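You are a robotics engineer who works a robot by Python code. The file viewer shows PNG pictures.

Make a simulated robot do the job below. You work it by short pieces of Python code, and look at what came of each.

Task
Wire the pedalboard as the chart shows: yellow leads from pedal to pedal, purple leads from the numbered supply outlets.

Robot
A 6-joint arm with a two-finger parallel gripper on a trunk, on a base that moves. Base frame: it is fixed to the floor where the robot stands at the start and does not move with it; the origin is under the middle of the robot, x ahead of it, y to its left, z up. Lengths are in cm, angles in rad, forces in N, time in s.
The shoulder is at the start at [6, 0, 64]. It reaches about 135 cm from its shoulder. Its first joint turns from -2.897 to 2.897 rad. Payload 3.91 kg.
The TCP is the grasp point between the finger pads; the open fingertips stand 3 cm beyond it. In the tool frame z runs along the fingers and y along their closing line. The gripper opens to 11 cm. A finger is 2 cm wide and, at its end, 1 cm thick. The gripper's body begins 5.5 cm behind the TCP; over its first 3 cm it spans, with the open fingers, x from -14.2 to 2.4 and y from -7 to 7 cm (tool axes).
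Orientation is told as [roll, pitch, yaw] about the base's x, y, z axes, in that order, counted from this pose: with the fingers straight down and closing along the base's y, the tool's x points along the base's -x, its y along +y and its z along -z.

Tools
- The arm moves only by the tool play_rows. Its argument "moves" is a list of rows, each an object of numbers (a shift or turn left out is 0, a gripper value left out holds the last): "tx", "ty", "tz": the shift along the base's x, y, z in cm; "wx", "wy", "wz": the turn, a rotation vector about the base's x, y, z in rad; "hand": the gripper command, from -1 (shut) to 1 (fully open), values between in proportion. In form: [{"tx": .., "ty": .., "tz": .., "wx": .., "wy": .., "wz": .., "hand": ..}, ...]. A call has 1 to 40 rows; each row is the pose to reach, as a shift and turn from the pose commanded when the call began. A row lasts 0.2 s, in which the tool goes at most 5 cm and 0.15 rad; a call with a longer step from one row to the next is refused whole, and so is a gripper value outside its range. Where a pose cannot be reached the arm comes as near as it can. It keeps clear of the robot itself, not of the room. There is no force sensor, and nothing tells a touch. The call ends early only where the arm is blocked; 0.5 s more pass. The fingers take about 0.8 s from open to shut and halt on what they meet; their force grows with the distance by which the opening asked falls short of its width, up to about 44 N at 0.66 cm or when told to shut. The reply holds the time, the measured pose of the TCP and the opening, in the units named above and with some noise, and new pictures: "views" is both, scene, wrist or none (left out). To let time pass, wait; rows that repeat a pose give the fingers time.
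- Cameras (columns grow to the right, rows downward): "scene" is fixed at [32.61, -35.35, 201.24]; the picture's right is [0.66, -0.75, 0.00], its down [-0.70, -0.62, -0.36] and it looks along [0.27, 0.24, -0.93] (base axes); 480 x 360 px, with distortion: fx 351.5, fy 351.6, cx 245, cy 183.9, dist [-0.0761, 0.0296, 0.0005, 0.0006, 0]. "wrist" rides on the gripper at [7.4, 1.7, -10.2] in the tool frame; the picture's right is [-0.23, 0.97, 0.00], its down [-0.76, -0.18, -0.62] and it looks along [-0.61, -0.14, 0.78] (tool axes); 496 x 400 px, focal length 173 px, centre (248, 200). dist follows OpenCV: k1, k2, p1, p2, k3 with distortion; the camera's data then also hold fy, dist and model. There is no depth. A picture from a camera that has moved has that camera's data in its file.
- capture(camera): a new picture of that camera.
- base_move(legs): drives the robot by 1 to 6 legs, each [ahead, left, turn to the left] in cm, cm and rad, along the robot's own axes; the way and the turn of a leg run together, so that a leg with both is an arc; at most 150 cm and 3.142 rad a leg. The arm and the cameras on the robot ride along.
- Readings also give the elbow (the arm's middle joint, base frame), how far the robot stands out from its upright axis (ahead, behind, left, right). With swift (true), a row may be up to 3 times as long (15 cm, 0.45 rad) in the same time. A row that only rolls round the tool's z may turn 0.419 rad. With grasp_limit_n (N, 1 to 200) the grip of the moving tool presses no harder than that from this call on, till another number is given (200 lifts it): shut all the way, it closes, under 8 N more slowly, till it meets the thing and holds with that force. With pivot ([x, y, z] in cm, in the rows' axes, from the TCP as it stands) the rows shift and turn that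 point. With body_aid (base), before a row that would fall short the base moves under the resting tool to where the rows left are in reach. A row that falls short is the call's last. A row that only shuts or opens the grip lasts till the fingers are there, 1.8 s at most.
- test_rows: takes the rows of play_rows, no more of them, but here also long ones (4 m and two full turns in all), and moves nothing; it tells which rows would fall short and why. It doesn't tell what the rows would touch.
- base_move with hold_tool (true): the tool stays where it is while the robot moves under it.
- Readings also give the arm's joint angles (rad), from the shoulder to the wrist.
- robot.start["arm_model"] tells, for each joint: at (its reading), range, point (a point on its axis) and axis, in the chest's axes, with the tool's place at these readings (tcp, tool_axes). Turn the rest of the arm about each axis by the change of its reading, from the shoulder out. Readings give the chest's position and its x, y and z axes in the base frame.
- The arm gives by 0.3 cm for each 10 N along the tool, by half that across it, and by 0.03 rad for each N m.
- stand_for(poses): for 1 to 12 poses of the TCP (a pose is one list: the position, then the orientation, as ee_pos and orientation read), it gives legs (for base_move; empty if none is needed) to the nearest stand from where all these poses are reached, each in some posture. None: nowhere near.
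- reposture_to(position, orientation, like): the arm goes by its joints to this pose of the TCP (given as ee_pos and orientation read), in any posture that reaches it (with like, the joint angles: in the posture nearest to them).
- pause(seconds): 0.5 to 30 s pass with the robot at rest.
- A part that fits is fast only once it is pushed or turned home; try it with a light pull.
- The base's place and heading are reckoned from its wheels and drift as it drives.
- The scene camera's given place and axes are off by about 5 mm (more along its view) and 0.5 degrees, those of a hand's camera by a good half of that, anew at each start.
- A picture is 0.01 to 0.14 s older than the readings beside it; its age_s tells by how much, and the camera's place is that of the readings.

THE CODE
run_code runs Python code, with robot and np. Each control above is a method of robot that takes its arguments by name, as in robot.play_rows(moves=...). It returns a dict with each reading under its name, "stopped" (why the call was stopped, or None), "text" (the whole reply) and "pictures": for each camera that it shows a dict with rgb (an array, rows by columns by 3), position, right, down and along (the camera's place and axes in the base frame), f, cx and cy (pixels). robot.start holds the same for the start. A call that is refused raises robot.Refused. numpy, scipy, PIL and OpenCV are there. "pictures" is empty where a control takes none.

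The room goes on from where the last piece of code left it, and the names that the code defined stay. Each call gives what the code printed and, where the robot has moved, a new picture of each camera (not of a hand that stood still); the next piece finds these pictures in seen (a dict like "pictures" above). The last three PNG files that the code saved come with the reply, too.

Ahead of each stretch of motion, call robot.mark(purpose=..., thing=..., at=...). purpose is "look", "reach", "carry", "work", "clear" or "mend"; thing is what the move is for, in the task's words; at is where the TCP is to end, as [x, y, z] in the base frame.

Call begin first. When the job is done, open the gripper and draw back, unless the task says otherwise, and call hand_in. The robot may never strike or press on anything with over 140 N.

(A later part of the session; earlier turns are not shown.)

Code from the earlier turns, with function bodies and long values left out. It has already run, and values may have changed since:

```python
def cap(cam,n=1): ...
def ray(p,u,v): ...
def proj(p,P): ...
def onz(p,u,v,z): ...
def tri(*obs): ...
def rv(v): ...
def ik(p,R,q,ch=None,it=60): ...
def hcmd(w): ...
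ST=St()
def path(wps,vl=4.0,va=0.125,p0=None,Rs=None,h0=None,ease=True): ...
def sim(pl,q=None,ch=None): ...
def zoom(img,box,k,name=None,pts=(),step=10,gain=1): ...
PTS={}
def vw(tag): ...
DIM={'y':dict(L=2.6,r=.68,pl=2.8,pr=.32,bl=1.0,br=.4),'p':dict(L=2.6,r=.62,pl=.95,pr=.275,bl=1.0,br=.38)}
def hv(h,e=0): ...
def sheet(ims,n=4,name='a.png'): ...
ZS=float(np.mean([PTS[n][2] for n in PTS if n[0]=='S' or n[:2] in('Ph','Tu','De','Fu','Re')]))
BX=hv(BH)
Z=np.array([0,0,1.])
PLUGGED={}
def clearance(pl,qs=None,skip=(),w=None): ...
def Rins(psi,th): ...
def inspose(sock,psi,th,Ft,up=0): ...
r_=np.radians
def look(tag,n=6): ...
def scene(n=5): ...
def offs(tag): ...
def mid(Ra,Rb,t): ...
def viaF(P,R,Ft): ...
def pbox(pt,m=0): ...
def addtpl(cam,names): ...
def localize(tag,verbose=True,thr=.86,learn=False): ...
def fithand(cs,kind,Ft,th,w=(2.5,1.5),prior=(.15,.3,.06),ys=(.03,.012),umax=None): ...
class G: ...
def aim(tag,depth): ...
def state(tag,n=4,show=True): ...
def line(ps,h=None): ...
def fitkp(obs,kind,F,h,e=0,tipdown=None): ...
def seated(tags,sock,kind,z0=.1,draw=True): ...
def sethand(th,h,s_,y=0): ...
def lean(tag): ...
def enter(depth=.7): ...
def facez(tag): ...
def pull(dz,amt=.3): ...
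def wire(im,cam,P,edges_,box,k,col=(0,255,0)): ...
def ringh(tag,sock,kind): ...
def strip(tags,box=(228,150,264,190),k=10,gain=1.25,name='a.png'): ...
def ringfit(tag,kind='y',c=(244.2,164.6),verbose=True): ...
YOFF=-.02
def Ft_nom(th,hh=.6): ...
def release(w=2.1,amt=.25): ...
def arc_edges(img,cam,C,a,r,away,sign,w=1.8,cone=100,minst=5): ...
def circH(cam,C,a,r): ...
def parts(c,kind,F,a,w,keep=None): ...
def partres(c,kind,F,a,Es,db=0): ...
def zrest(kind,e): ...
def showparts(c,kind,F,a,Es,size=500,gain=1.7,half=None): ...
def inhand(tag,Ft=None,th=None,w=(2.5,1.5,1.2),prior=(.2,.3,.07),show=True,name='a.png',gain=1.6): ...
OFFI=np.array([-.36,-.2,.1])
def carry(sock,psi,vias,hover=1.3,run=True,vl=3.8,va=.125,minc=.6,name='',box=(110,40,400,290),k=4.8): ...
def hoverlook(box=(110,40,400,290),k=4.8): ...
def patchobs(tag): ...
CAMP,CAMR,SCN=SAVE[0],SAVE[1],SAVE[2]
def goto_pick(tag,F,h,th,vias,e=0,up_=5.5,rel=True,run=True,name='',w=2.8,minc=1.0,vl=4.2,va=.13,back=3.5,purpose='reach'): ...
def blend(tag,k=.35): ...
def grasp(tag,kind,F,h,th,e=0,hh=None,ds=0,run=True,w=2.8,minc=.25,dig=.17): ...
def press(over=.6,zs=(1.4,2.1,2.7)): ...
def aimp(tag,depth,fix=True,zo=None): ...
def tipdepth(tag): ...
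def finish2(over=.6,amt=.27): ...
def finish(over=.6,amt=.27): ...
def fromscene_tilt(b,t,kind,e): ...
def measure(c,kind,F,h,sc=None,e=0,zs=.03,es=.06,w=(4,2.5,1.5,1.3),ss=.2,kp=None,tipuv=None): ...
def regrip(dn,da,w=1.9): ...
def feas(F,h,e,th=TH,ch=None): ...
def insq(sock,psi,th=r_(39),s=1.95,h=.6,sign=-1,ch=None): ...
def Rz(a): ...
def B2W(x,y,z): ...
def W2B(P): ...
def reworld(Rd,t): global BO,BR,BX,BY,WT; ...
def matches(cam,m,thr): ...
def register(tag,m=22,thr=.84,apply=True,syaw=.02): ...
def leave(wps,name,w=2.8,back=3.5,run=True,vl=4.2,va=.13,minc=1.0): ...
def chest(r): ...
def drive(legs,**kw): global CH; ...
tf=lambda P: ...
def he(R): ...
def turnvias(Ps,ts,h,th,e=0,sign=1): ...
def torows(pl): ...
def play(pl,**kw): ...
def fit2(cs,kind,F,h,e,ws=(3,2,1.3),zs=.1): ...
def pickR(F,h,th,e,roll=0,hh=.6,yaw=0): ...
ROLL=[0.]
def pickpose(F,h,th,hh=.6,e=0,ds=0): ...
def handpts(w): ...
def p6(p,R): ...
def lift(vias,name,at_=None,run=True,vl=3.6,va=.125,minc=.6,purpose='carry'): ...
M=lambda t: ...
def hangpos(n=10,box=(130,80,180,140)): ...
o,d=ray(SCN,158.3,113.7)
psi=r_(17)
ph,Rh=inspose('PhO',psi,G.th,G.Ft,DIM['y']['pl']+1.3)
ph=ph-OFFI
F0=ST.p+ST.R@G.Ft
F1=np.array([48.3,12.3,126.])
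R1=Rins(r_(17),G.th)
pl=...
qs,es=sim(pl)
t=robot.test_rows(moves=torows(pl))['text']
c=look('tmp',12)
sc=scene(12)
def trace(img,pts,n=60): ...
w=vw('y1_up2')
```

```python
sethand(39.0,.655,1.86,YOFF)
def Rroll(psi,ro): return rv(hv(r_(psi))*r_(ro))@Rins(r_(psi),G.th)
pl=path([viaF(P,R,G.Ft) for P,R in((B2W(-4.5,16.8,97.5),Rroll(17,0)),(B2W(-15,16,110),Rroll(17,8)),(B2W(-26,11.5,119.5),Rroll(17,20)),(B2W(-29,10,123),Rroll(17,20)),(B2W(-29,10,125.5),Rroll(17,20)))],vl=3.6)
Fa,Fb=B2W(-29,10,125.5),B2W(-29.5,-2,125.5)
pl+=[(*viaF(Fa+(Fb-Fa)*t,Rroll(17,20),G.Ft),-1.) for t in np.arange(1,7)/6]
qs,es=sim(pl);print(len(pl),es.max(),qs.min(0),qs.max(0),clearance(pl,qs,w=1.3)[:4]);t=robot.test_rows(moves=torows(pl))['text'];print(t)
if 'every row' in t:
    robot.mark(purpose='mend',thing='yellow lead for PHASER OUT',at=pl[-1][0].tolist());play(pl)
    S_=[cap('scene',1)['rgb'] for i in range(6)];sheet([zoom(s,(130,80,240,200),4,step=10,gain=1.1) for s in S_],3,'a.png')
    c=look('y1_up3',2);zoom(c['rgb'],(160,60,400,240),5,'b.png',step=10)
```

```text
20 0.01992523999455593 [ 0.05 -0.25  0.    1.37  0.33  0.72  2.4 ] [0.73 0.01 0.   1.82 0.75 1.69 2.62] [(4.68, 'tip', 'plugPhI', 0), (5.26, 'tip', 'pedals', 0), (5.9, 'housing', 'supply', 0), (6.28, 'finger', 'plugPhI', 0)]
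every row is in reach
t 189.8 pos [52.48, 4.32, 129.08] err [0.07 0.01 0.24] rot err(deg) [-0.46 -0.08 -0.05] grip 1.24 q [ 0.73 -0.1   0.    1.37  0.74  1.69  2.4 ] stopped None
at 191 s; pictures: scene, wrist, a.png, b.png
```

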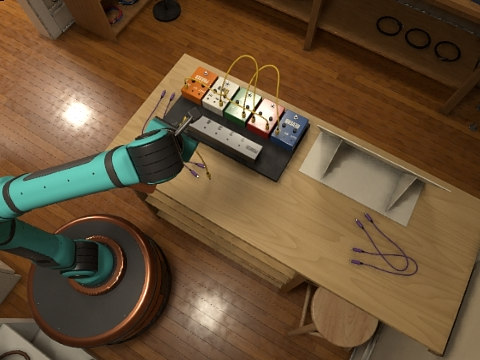

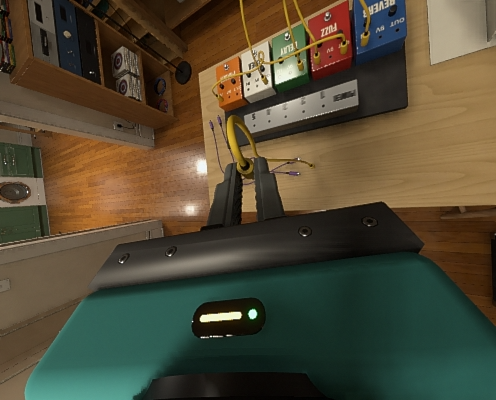

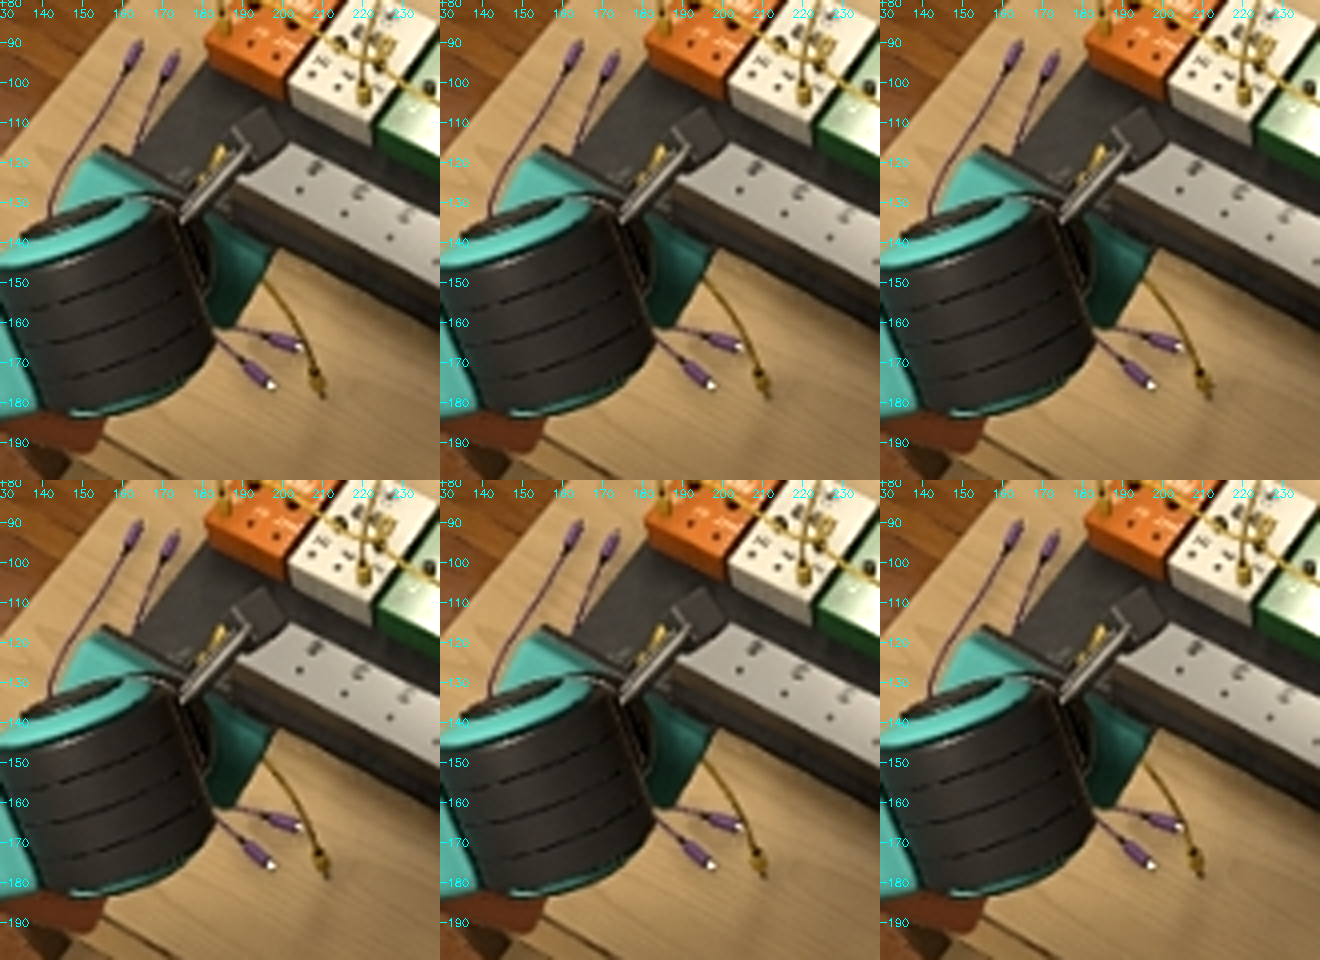

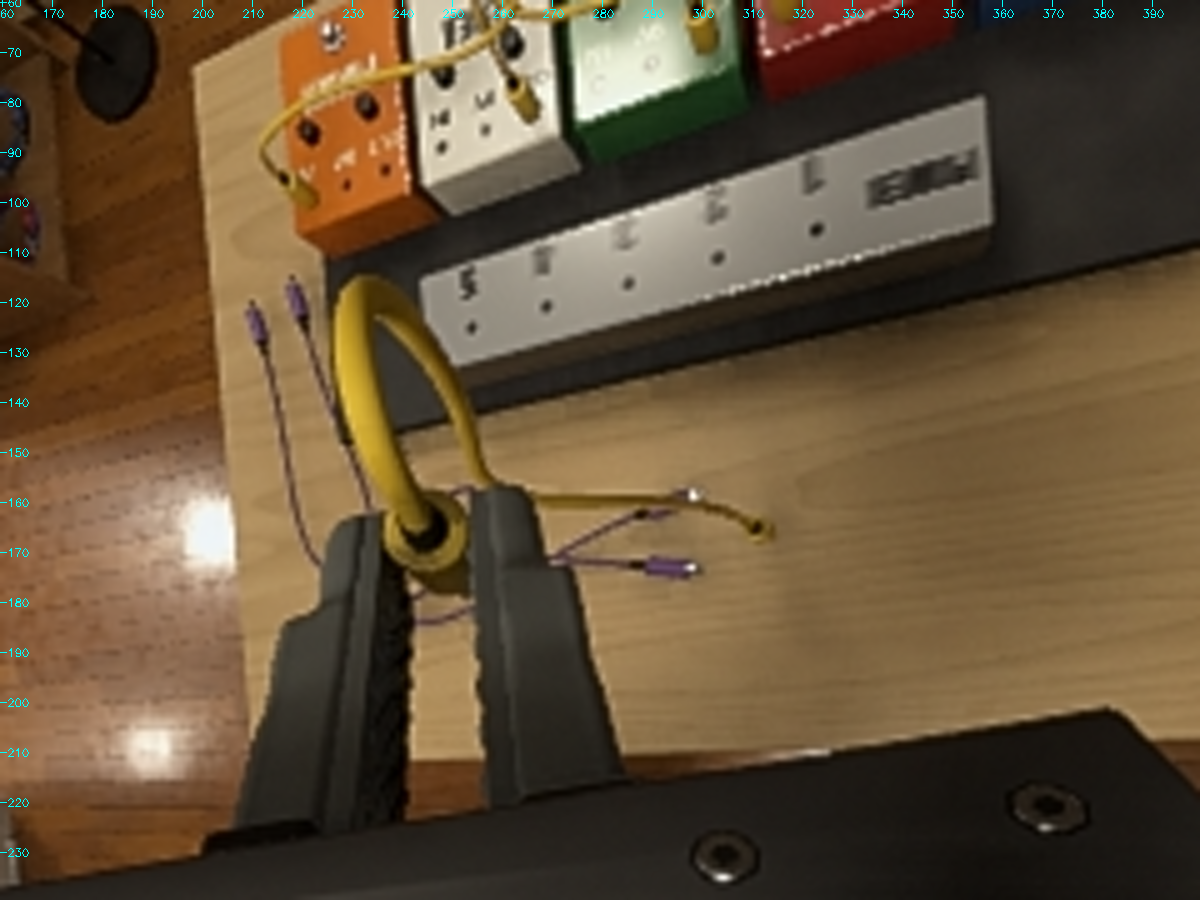

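```python
localize('y1_up3');c=vw('y1_up3');sc=scene(3)
P,er=tri((c,312,165.8),(sc,208.8,175.5));print(W2B(P),er, W2B(ST.p+ST.R@G.Ft))
zoom(sc['rgb'],(180,140,240,200),12,'a.png',step=5)
```

```text
loc y1_up3 22 pts, median err 0.16 corr [-0.02 -0.07 -0.12] [-0.15  0.1   0.01] actual-cmd [ 0.01 -0.11  0.05] [-0.62  0.01 -0.09]
[-25.14  -3.54  87.79] [0.05, 0.05] [-29.5  -2.  125.5]
at 191 s; pictures: a.png
```

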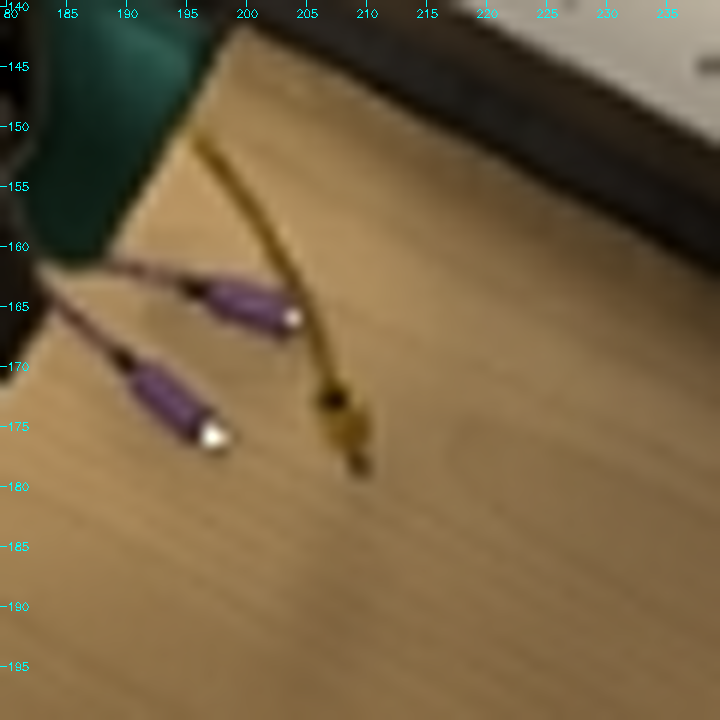

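```python
G.sock='PhO';psi=r_(17);ph,Rh=inspose('PhO',psi,G.th,G.Ft,DIM['y']['pl']+1.3);ph=ph-np.array([-.15,-.2,.05])
Fa,Fb=ST.p+ST.R@G.Ft,B2W(-32.3,-7.2,126.3)
pl=[(*viaF(Fa+(Fb-Fa)*t,Rroll(17,20),G.Ft),-1.) for t in np.arange(1,7)/6]
pl+=[(*viaF(B2W(-32.3,-7,z),Rroll(17,20),G.Ft),-1.) for z in(124.8,123.5)]
pl+=path([viaF(P,R,G.Ft) for P,R in((B2W(-29,6,122.3),Rroll(17,20)),(B2W(-20,17.5,116),Rroll(17,20)),(B2W(-9.5,21,107),Rroll(17,11)),(B2W(-4.2,18.2,98.3),Rroll(17,1)))]+[(ph,Rh)],p0=pl[-1][0],Rs=pl[-1][1],vl=3.3)
qs,es=sim(pl);print(len(pl),es.max(),qs.min(0),qs.max(0),clearance(pl,qs,w=1.3)[:4]);t=robot.test_rows(moves=torows(pl))['text'];print(t)
if 'every row' in t and len(pl)<=40:
    robot.mark(purpose='carry',thing=G.name,at=inspose('PhO',psi,G.th,G.Ft)[0].tolist());play(pl);hoverlook((90,40,300,220),6.3)
```

```text
28 0.015451880945421822 [ 0.05 -0.24  0.    1.3   0.33  0.71  2.31] [0.83 0.04 0.   1.8  0.77 1.77 2.69] [(3.96, 'tip', 'plugPhI', 27), (4.52, 'housing', 'supply', 27), (4.67, 'tip', 'pedals', 27), (4.83, 'tip', 'knobs', 27)]
every row is in reach
t 197.4 pos [77.63, 29.82, 99.14] err [-0.07  0.3   0.19] rot err(deg) [-0.42 -0.15 -0.08] grip 1.24 q [0.04 0.03 0.   1.77 0.31 0.71 2.64] stopped None
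loc PhO_i 8 pts, median err 0.14 corr [-0.12 -0.21  0.03] [-0.08 -0.03 -0.05] actual-cmd [-0.13  0.17  0.22] [-0.49 -0.29 -0.2 ]
PhO_i in hand: theta 40.7 h 0.627 s 1.911 tip [-2.55 -0.02  6.16] [47, 22, 19]
at 197 s; pictures: scene, wrist, a.png, b.png, c.png
```

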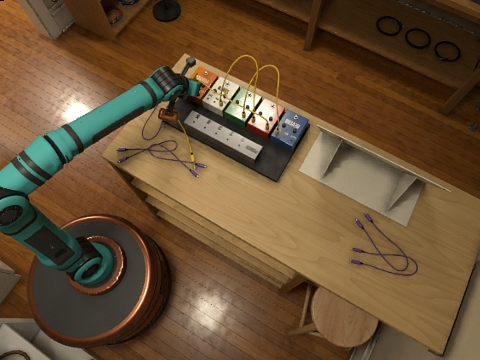

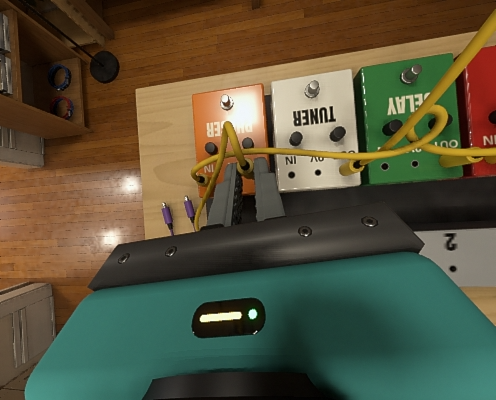

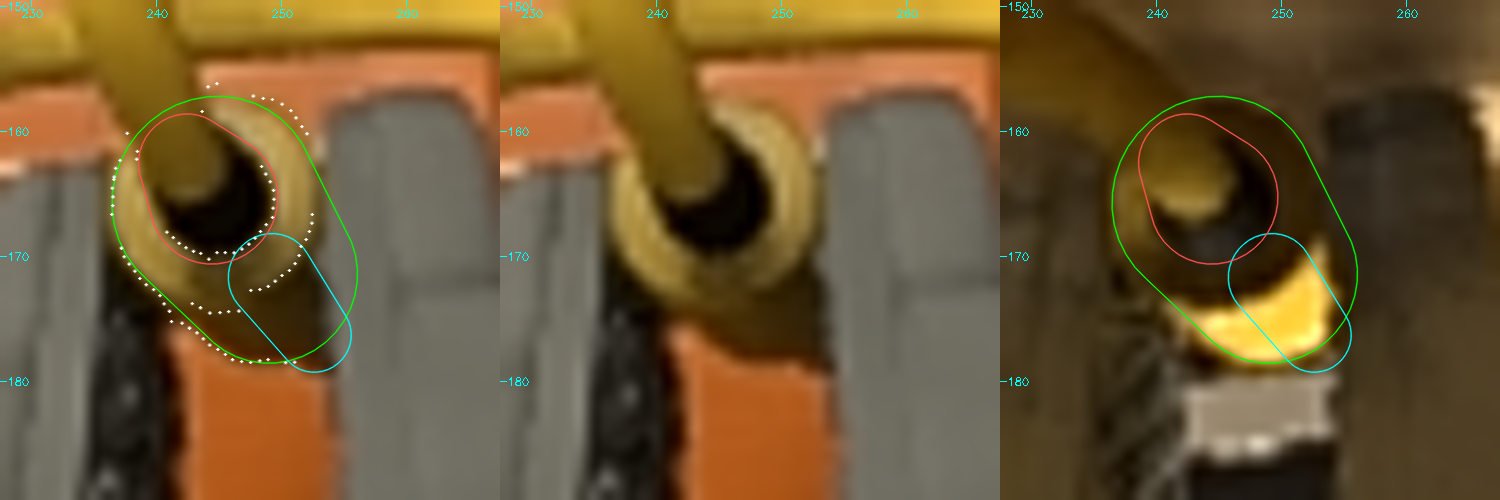

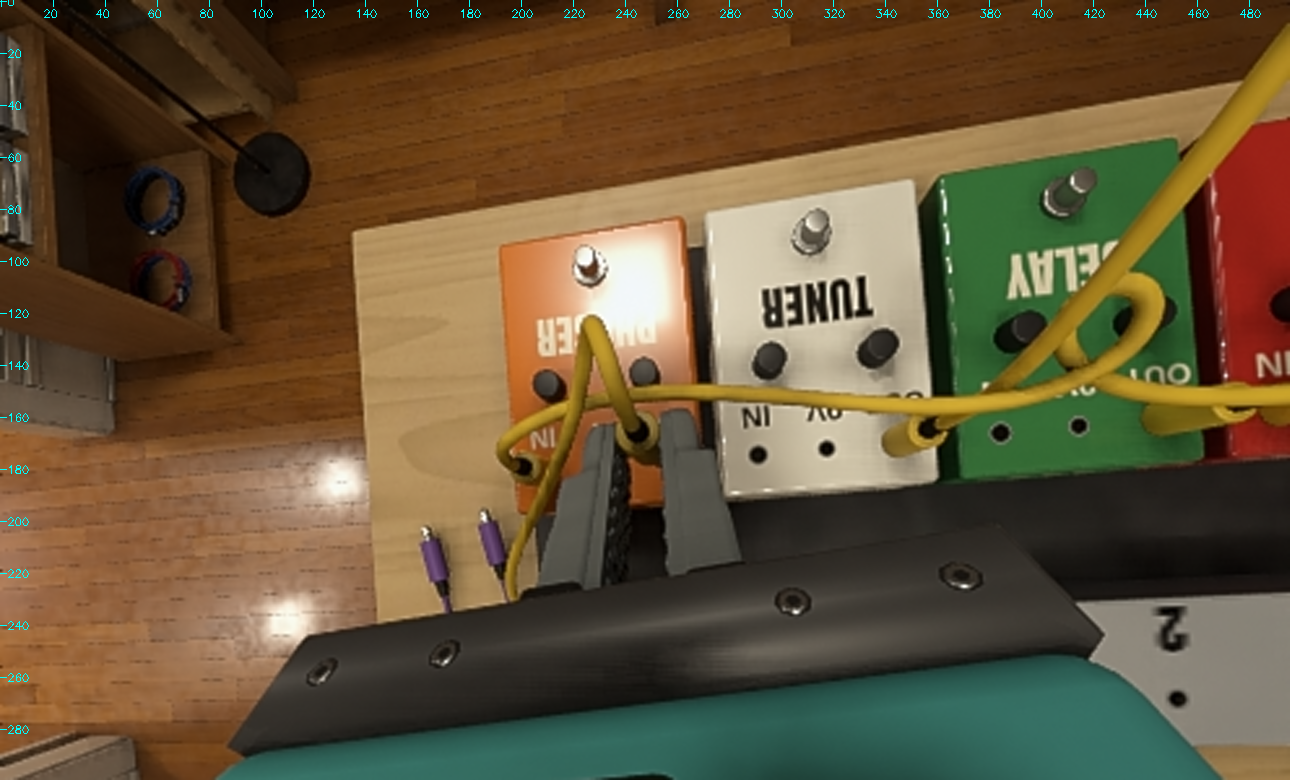

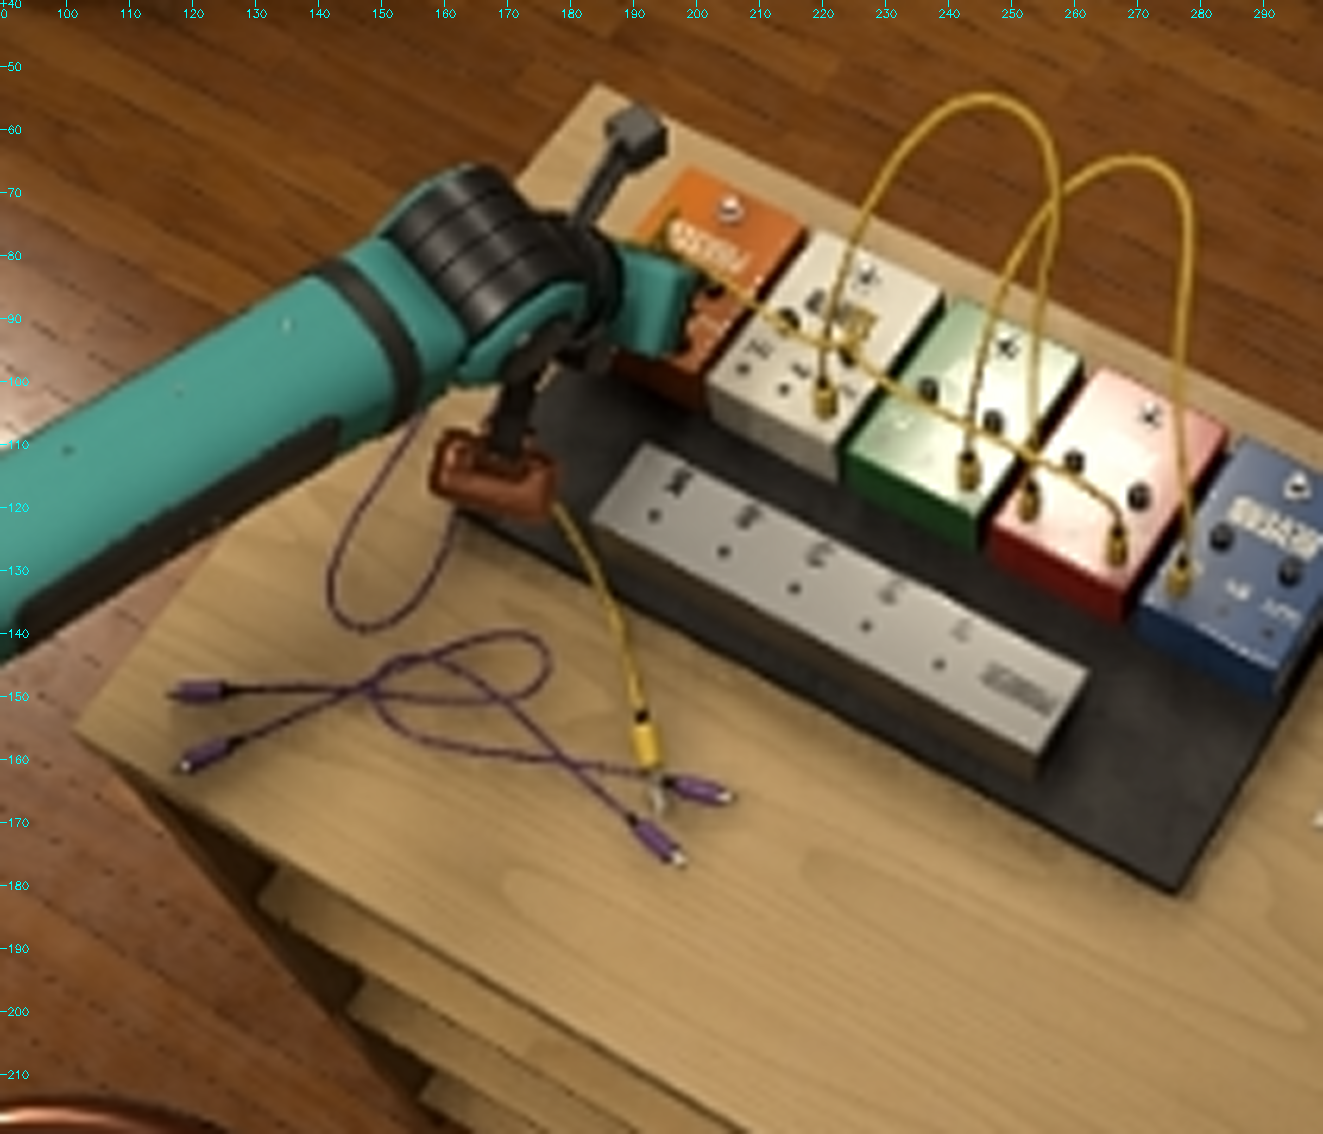

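```python
sethand(39.8,.64,1.88,YOFF)
OFFI=np.array([-.14,-.15,.08])
Ri=Rins(r_(24),G.th);M=lambda t:mid(ST.R,Ri,t)
carry('DeI',r_(24),[(B2W(-5,15,97),M(.1)),(B2W(-7,9,97.5),M(.5)),(B2W(-5,3.2,97),M(.9))],name='yellow plug into DELAY IN',vl=3.0,box=(120,50,330,220),k=6.3)
```

```text
10 rows; ik 0.01 [0.] q [0.28 0.13 0.   1.66 0.57 0.87 2.18] [0.28 0.14 0.   1.73 0.61 0.81 2.12] max [0.57 0.89 2.61] dq 0.09 
 [(2.61, 'tip', 'plugTuO', 8), (3.85, 'tip', 'plugDeO', 8), (4.13, 'housing', 'supply', 8), (4.41, 'finger', 'plugTuO', 8)] plug (1.22, 'pedals') 
 seated [(0.6, 'tip', 'pedals', 0), (1.28, 'tip', 'plugTuO', 0), (1.71, 'housing', 'supply', 0), (1.75, 'finger', 'plugTuO', 0), (2.06, 'tip', 'knobs', 0)]
t 200.1 pos [80.09, 15.74, 98.88] err [-0.22  0.05 -0.01] rot err(deg) [-0.28 -0.34 -0.  ] grip 1.24 q [0.28 0.12 0.   1.67 0.56 0.86 2.18] stopped None
loc DeI_i 9 pts, median err 0.21 corr [-0.13 -0.14 -0.01] [-0.06  0.01  0.03] actual-cmd [-0.4  -0.06  0.07] [-0.34 -0.3  -0.06]
DeI_i in hand: theta 40.3 h 0.644 s 1.878 tip [-2.52 -0.02  6.15] [41, 22, 18]
at 201 s; pictures: scene, wrist, a.png, b.png, c.png
```

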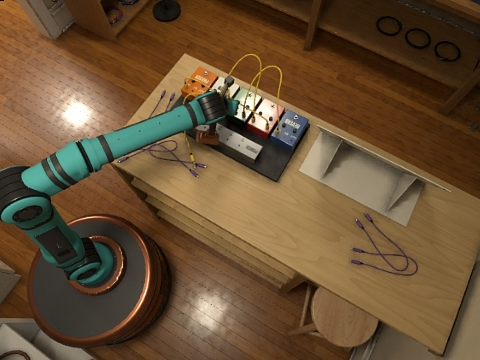

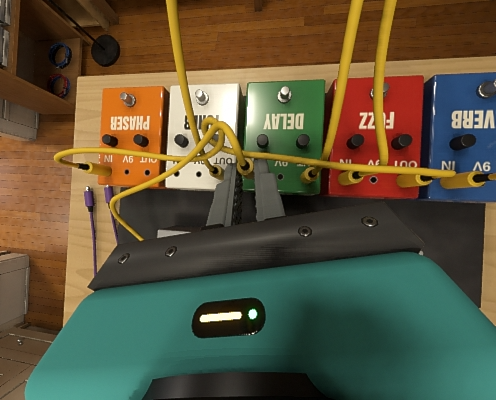

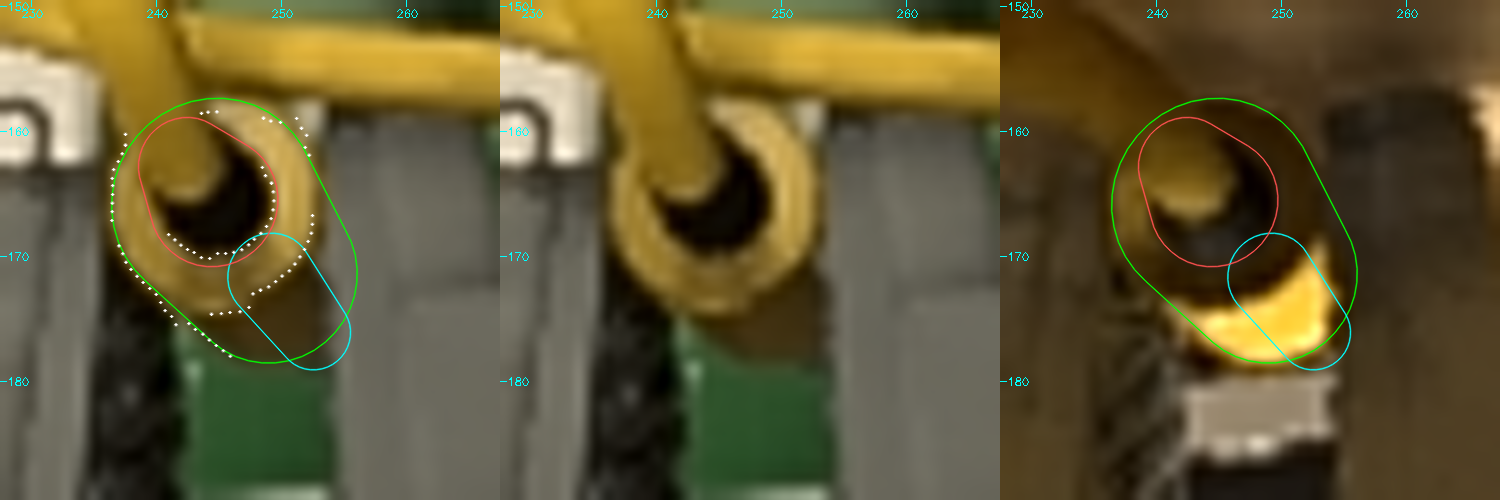

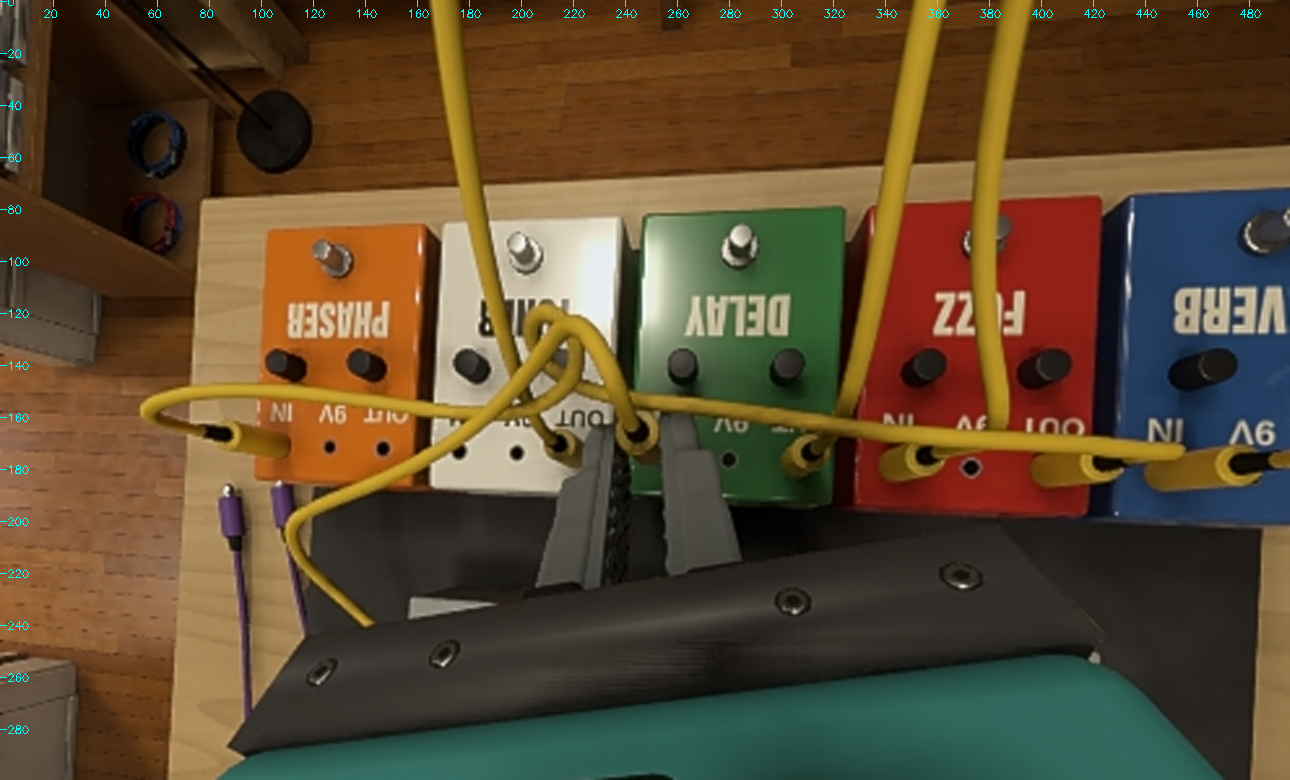

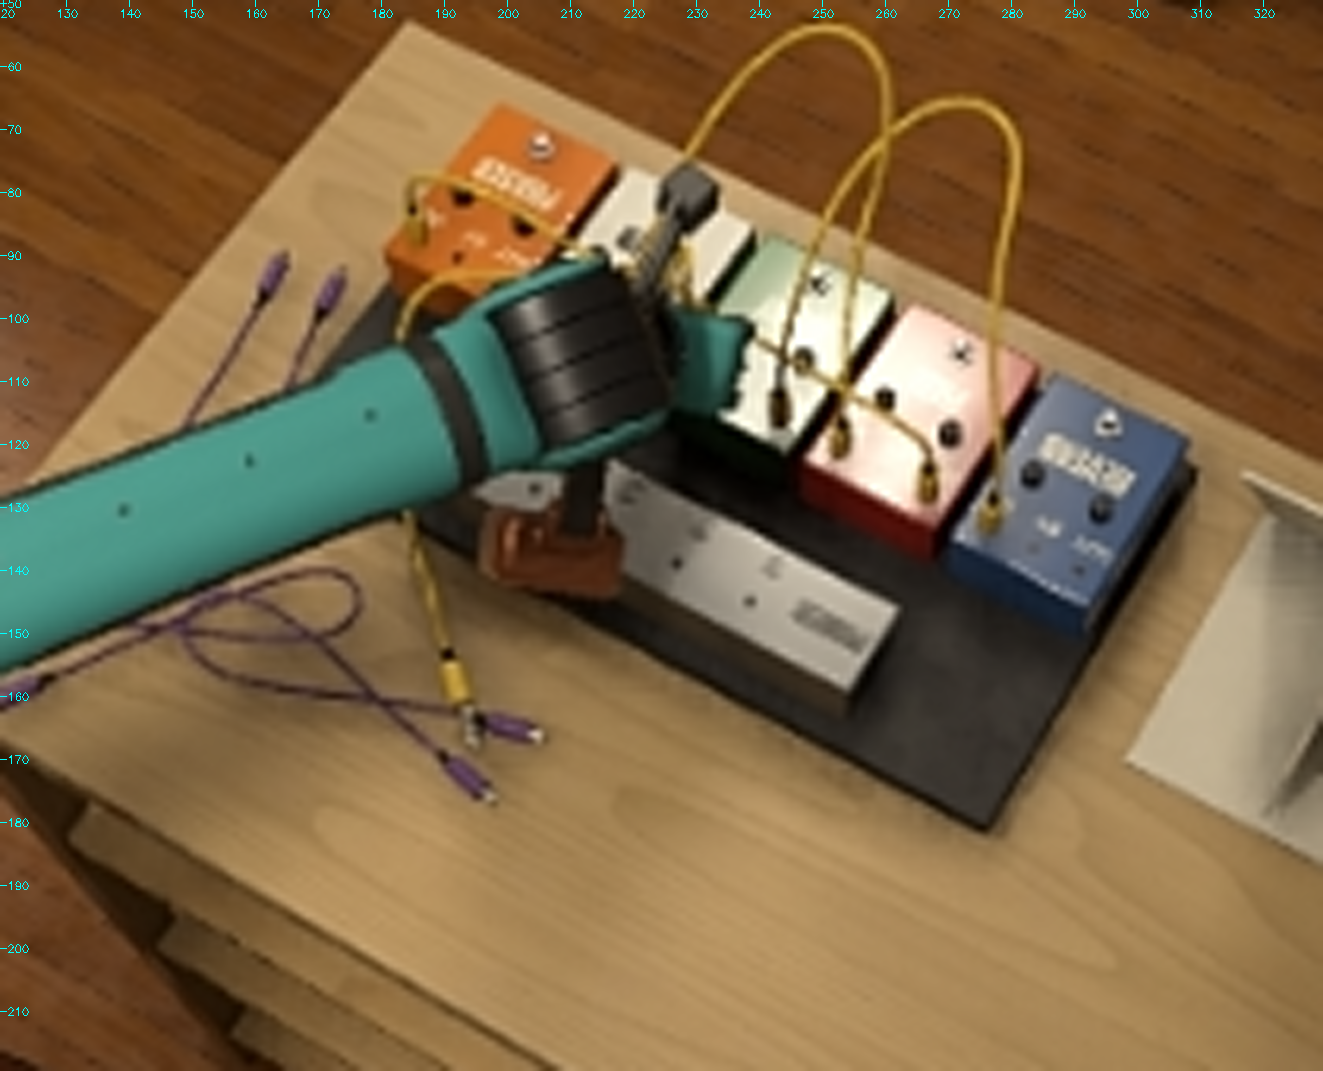

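```python
register('DeI_i',m=6,syaw=.002);localize('DeI_i')
sethand(40.1,.645,1.88,YOFF)
finish()
```

```text
register 9 pts; inliers 9 median 0.16 shift [0.14 0.15] yaw deg -0.04 z -0.0 [-0.04 -0.02]
register 9 pts; inliers 9 median 0.15 shift [-0.  0.] yaw deg -0.01 z -0.0 [-0.03 -0.02]
loc DeI_i 9 pts, median err 0.12 corr [ 0.   -0.   -0.01] [-0.02 -0.02  0.  ] actual-cmd [-0.27  0.08  0.06] [-0.3  -0.33 -0.09]
tip-socket at hover [-0.25  0.02  1.29]
t 202.0 pos [80.39, 15.74, 96.97] err [-0.18  0.12  0.14] rot err(deg) [-0.7  -0.39 -0.  ] grip 1.24 q [0.28 0.13 0.   1.7  0.58 0.83 2.15] stopped None
loc DeI_j 7 pts, median err 0.07 corr [-0.02  0.03  0.01] [ 0.02 -0.01  0.  ] actual-cmd [-0.22  0.11  0.11] [-0.71 -0.41 -0.06]
DeI_j tip-socket [ 0.06 -0.02 -0.71] face over top 2.09
held back by 0.05
t 203.3 pos [80.39, 15.74, 94.98] err [-0.18  0.12  0.85] rot err(deg) [-0.35 -0.42 -0.15] grip 1.24 q [0.28 0.13 0.   1.73 0.61 0.8  2.12] stopped None
loc DeI_k 6 pts, median err 0.1 corr [-0.05 -0.03 -0.07] [0.02 0.   0.  ] actual-cmd [-0.24  0.07  0.8 ] [-0.29 -0.41 -0.15]
DeI_k tip-socket [ 0.04 -0.01 -2.72] face over top 0.08
pressed: deflection 0.69
DeI_k [244.53 165.17   4.82] [244.65 165.64   8.38] ring in tool [ 0.97 -0.02  2.08] ring over top 2.65
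t 204.1 pos [80.41, 15.72, 95.0] err [-0.16  0.1  -0.08] rot err(deg) [-0.37  0.39 -0.  ] grip 1.24 q [0.28 0.14 0.   1.72 0.6  0.81 2.13] stopped None
loc DeI_m 5 pts, median err 0.05 corr [ 0.02 -0.01 -0.06] [ 0.04 -0.    0.03] actual-cmd [-0.23  0.04 -0.13] [-0.32  0.31  0.03]
DeI_m tip-socket [-0.03 -0.04 -2.72] face over top 0.08
pull: plug rose by -0.003 of 0.27
at 204 s; pictures: scene, wrist, a.png
```

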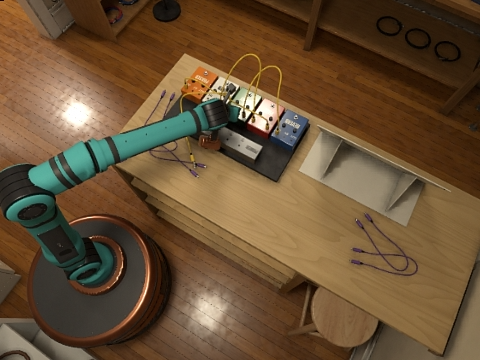

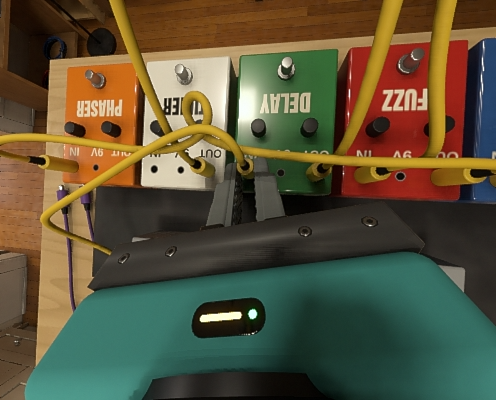

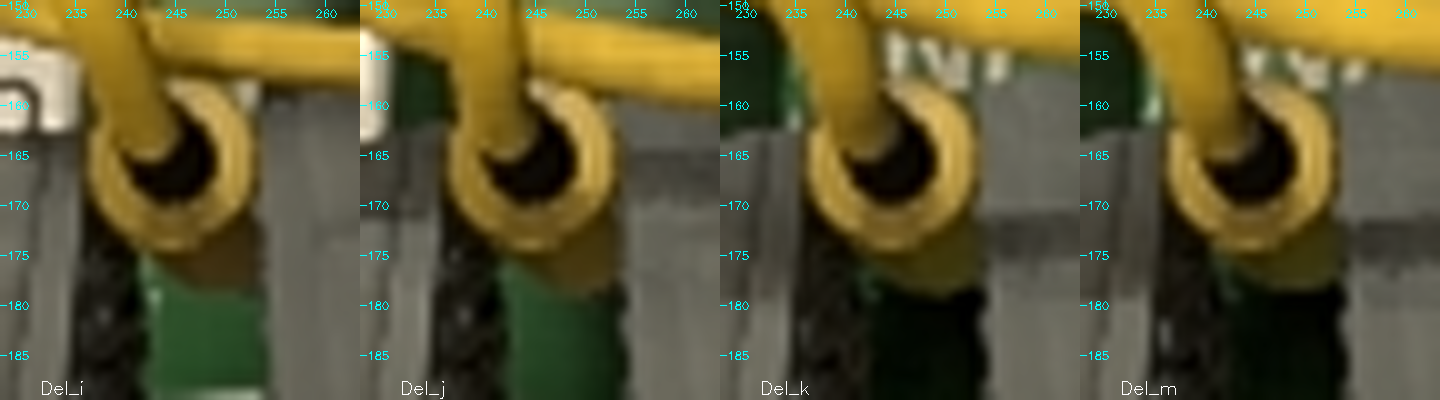

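```python
PLUGGED['DeI']='y'
sc=scene(12);zoom(sc['rgb'],(165,110,225,185),14,'a.png',step=5)
for ee in(0,-8,-15): F,h=fromscene_tilt((190.2,152.3),(194.6,168.3),'y',r_(ee))
F,h=fromscene_tilt((190.2,152.3),(194.6,168.3),'y',r_(-8));e=r_(-8)
for th in(39,42):
    for ro,ya in((0,0),(10,0),(0,10),(10,10),(0,20),(10,20)):
        p,R=pickR(F,h,r_(th),e,r_(ro),.75,r_(ya));q,er=ik(p,R,ST.q);print(th,ro,ya,q[4:],[c_[:3] for c_ in clearance([(p,R,hcmd(2.6))],[q])[:5]])
for th in(39,42,44):
    for psi in(8,12,17): q,er,cl=insq('PhO',r_(psi),r_(th),1.87,.66,1);print(th,psi,q[6],[c_[:3] for c_ in cl if c_[1]=='housing'][:2])
```

```text
e 0.0 len 6.72 of 6.4 F [59.44 14.64 85.65] heading -121.9 board [-22.69   5.23]
e -8.0 len 6.35 of 6.4 F [59.42 14.6  85.66] heading -122.1 board [-22.72   5.2 ]
e -15.0 len 6.12 of 6.4 F [59.33 14.45 85.96] heading -122.3 board [-22.83   5.07]
e -8.0 len 6.35 of 6.4 F [59.42 14.6  85.66] heading -122.1 board [-22.72   5.2 ]
39 0 0 [-0.61  1.59  2.27] [(-0.66, 'palm', 'supply'), (-0.57, 'camera', 'supply'), (0.18, 'tip', 'table'), (1.92, 'finger', 'supply'), (1.93, 'finger', 'table')]
39 10 0 [-0.68  1.52  2.43] [(-0.25, 'camera', 'supply'), (-0.21, 'tip', 'table'), (0.31, 'palm', 'supply'), (1.42, 'finger', 'table'), (2.67, 'finger', 'supply')]
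39 0 10 [-0.68  1.5   2.17] [(-0.66, 'palm', 'supply'), (0.18, 'tip', 'table'), (1.28, 'camera', 'supply'), (1.93, 'finger', 'table'), (2.4, 'finger', 'supply')]
39 10 10 [-0.74  1.42  2.33] [(-0.21, 'tip', 'table'), (0.45, 'palm', 'supply'), (1.42, 'finger', 'table'), (1.53, 'camera', 'supply'), (3.0, 'camera', 'board')]
39 0 20 [-0.73  1.41  2.06] [(-0.63, 'palm', 'supply'), (0.18, 'tip', 'table'), (1.93, 'finger', 'table'), (2.74, 'camera', 'board'), (2.94, 'camera', 'supply')]
39 10 20 [-0.79  1.31  2.23] [(-0.21, 'tip', 'table'), (0.5, 'palm', 'supply'), (1.42, 'finger', 'table'), (3.0, 'camera', 'board'), (3.25, 'camera', 'supply')]
42 0 0 [-0.58  1.56  2.26] [(-0.76, 'camera', 'supply'), (-0.3, 'palm', 'supply'), (0.18, 'tip', 'table'), (2.01, 'finger', 'table'), (2.18, 'finger', 'supply')]
42 10 0 [-0.65  1.48  2.42] [(-0.28, 'camera', 'supply'), (-0.21, 'tip', 'table'), (0.68, 'palm', 'supply'), (1.5, 'finger', 'table'), (3.0, 'finger', 'supply')]
42 0 10 [-0.64  1.48  2.15] [(-0.3, 'palm', 'supply'), (0.18, 'tip', 'table'), (1.03, 'camera', 'supply'), (2.01, 'finger', 'table'), (2.61, 'finger', 'supply')]
42 10 10 [-0.7   1.39  2.31] [(-0.21, 'tip', 'table'), (0.84, 'palm', 'supply'), (1.39, 'camera', 'supply'), (1.5, 'finger', 'table'), (3.51, 'finger', 'supply')]
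42 0 20 [-0.69  1.38  2.03] [(-0.3, 'palm', 'supply'), (0.18, 'tip', 'table'), (2.01, 'finger', 'table'), (2.71, 'camera', 'supply'), (3.23, 'finger', 'supply')]
42 10 20 [-0.75  1.28  2.19] [(-0.21, 'tip', 'table'), (0.89, 'palm', 'supply'), (1.5, 'finger', 'table'), (3.15, 'camera', 'supply'), (3.76, 'camera', 'board')]
39 8 2.8882447370970885 [(2.98, 'housing', 'supply'), (4.96, 'housing', 'board')]
39 12 2.74568233552394 [(2.42, 'housing', 'supply'), (4.96, 'housing', 'board')]
39 17 2.579218847541844 [(2.11, 'housing', 'supply'), (4.94, 'housing', 'board')]
42 8 2.856346032801981 [(2.88, 'housing', 'supply'), (4.11, 'housing', 'board')]
42 12 2.698619108090802 [(2.3, 'housing', 'supply'), (4.1, 'housing', 'board')]
42 17 2.518857377991224 [(1.98, 'housing', 'supply'), (4.08, 'housing', 'board')]
44 8 2.829998852853046 [(2.8, 'housing', 'supply'), (3.53, 'housing', 'board')]
44 12 2.659953921265408 [(2.22, 'housing', 'supply'), (3.53, 'housing', 'board')]
44 17 2.4711697471443106 [(1.89, 'housing', 'supply'), (3.49, 'housing', 'board')]
at 204 s; pictures: a.png
```

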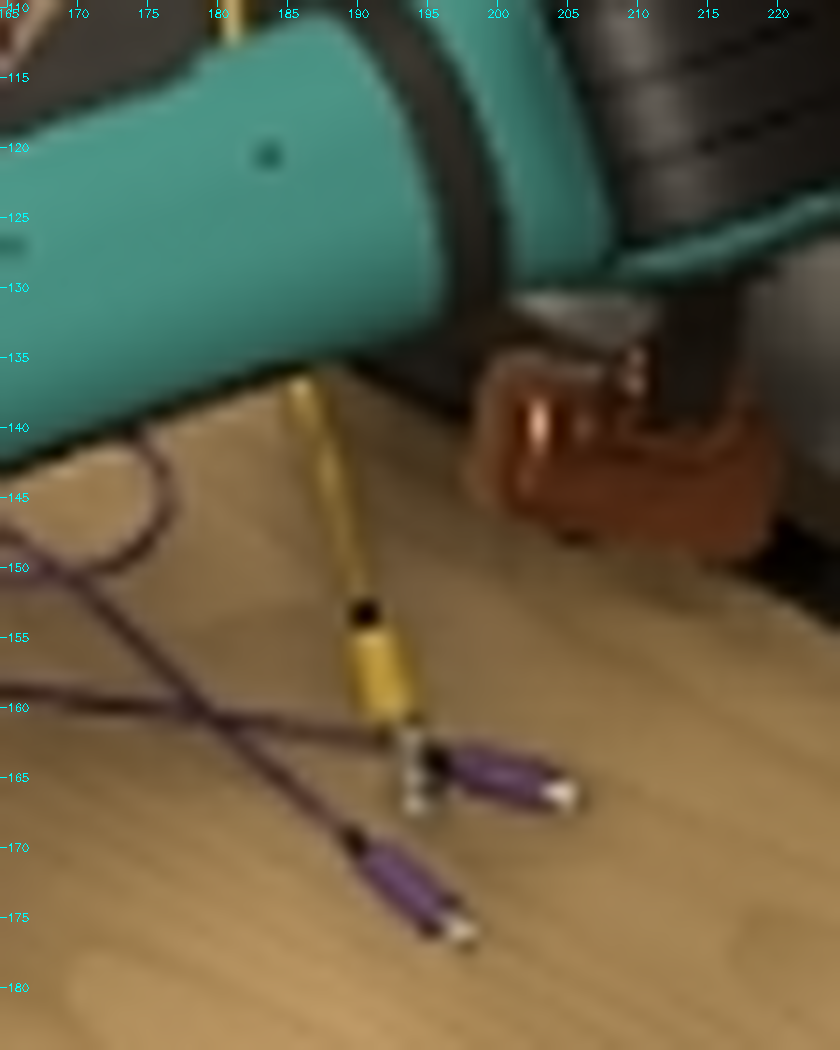

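```python
def yawed(F,h,e,ya): Cg=np.array(F)-hv(h,e)*1.8;return Cg+hv(h+ya,e)*1.8,h+ya
ROLL[0]=r_(5);F2,h2=yawed(F,h,e,r_(12));th2=r_(45.5)
c=goto_pick('y1b_h',F2,h2,th2,[(B2W(-11,3.5,101),.2),(B2W(-17,6.5,99.5),.65)],e=e,up_=4.5,name='yellow lead for PHASER OUT',w=2.7,va=.14)
if c is not None:
    c=blend('y1b_h');print(offs('y1b_h'));F,h,e=measure(c,'y',F,h,sc,e=e,zs=.15,es=.1,ss=.12);
    cor=[B2W(-13,14.85,ZS),B2W(-13,5,ZS),B2W(-13,0,ZS),B2W(-13,14.85,86.3),B2W(-14.7,10,86.3)]
    zoom(c['rgb'],(100,0,496,260),3.3,'b.png',pts=proj(c,cor),step=20,gain=1.4);print(proj(c,cor))
```

```text
15 rows; ik 0.0 [0.] q [-0.02  0.03  0.    1.88 -0.62  1.45  2.13] [-0.01  0.05  0.    1.94 -0.63  1.38  2.17] max [0.62 1.45 2.19] dq 0.14 
 [(4.46, 'tip', 'table', 10), (4.66, 'finger', 'supply', 10), (4.87, 'tip', 'supply', 8), (4.9, 'camera', 'supply', 10)] 
 at grasp [(0.12, 'tip', 'table', 0), (0.83, 'palm', 'supply', 0), (1.46, 'camera', 'supply', 0), (1.99, 'finger', 'table', 0), (3.45, 'finger', 'supply', 0)]
t 207.8 pos [60.84, 17.95, 92.74] err [-0.06  0.22  0.08] rot err(deg) [-0.23 -0.34  0.55] grip 2.62 q [-0.02  0.02  0.    1.89 -0.62  1.44  2.13] stopped None
(array([-0.15,  0.02,  0.14]), array([-0., -0.,  0.]))
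fit F [59.4  14.3  86.37] heading -120.4 elev 4.7 over rest 0.51 along shift 0.26 [88, 8, 15] []
[[ 297.64  -88.93]
 [ 367.15  125.17]
 [ 374.89  148.99]
 [ 239.73 -178.76]
 [ 279.9    30.71]]
at 208 s; pictures: scene, wrist, a.png, b.png
```

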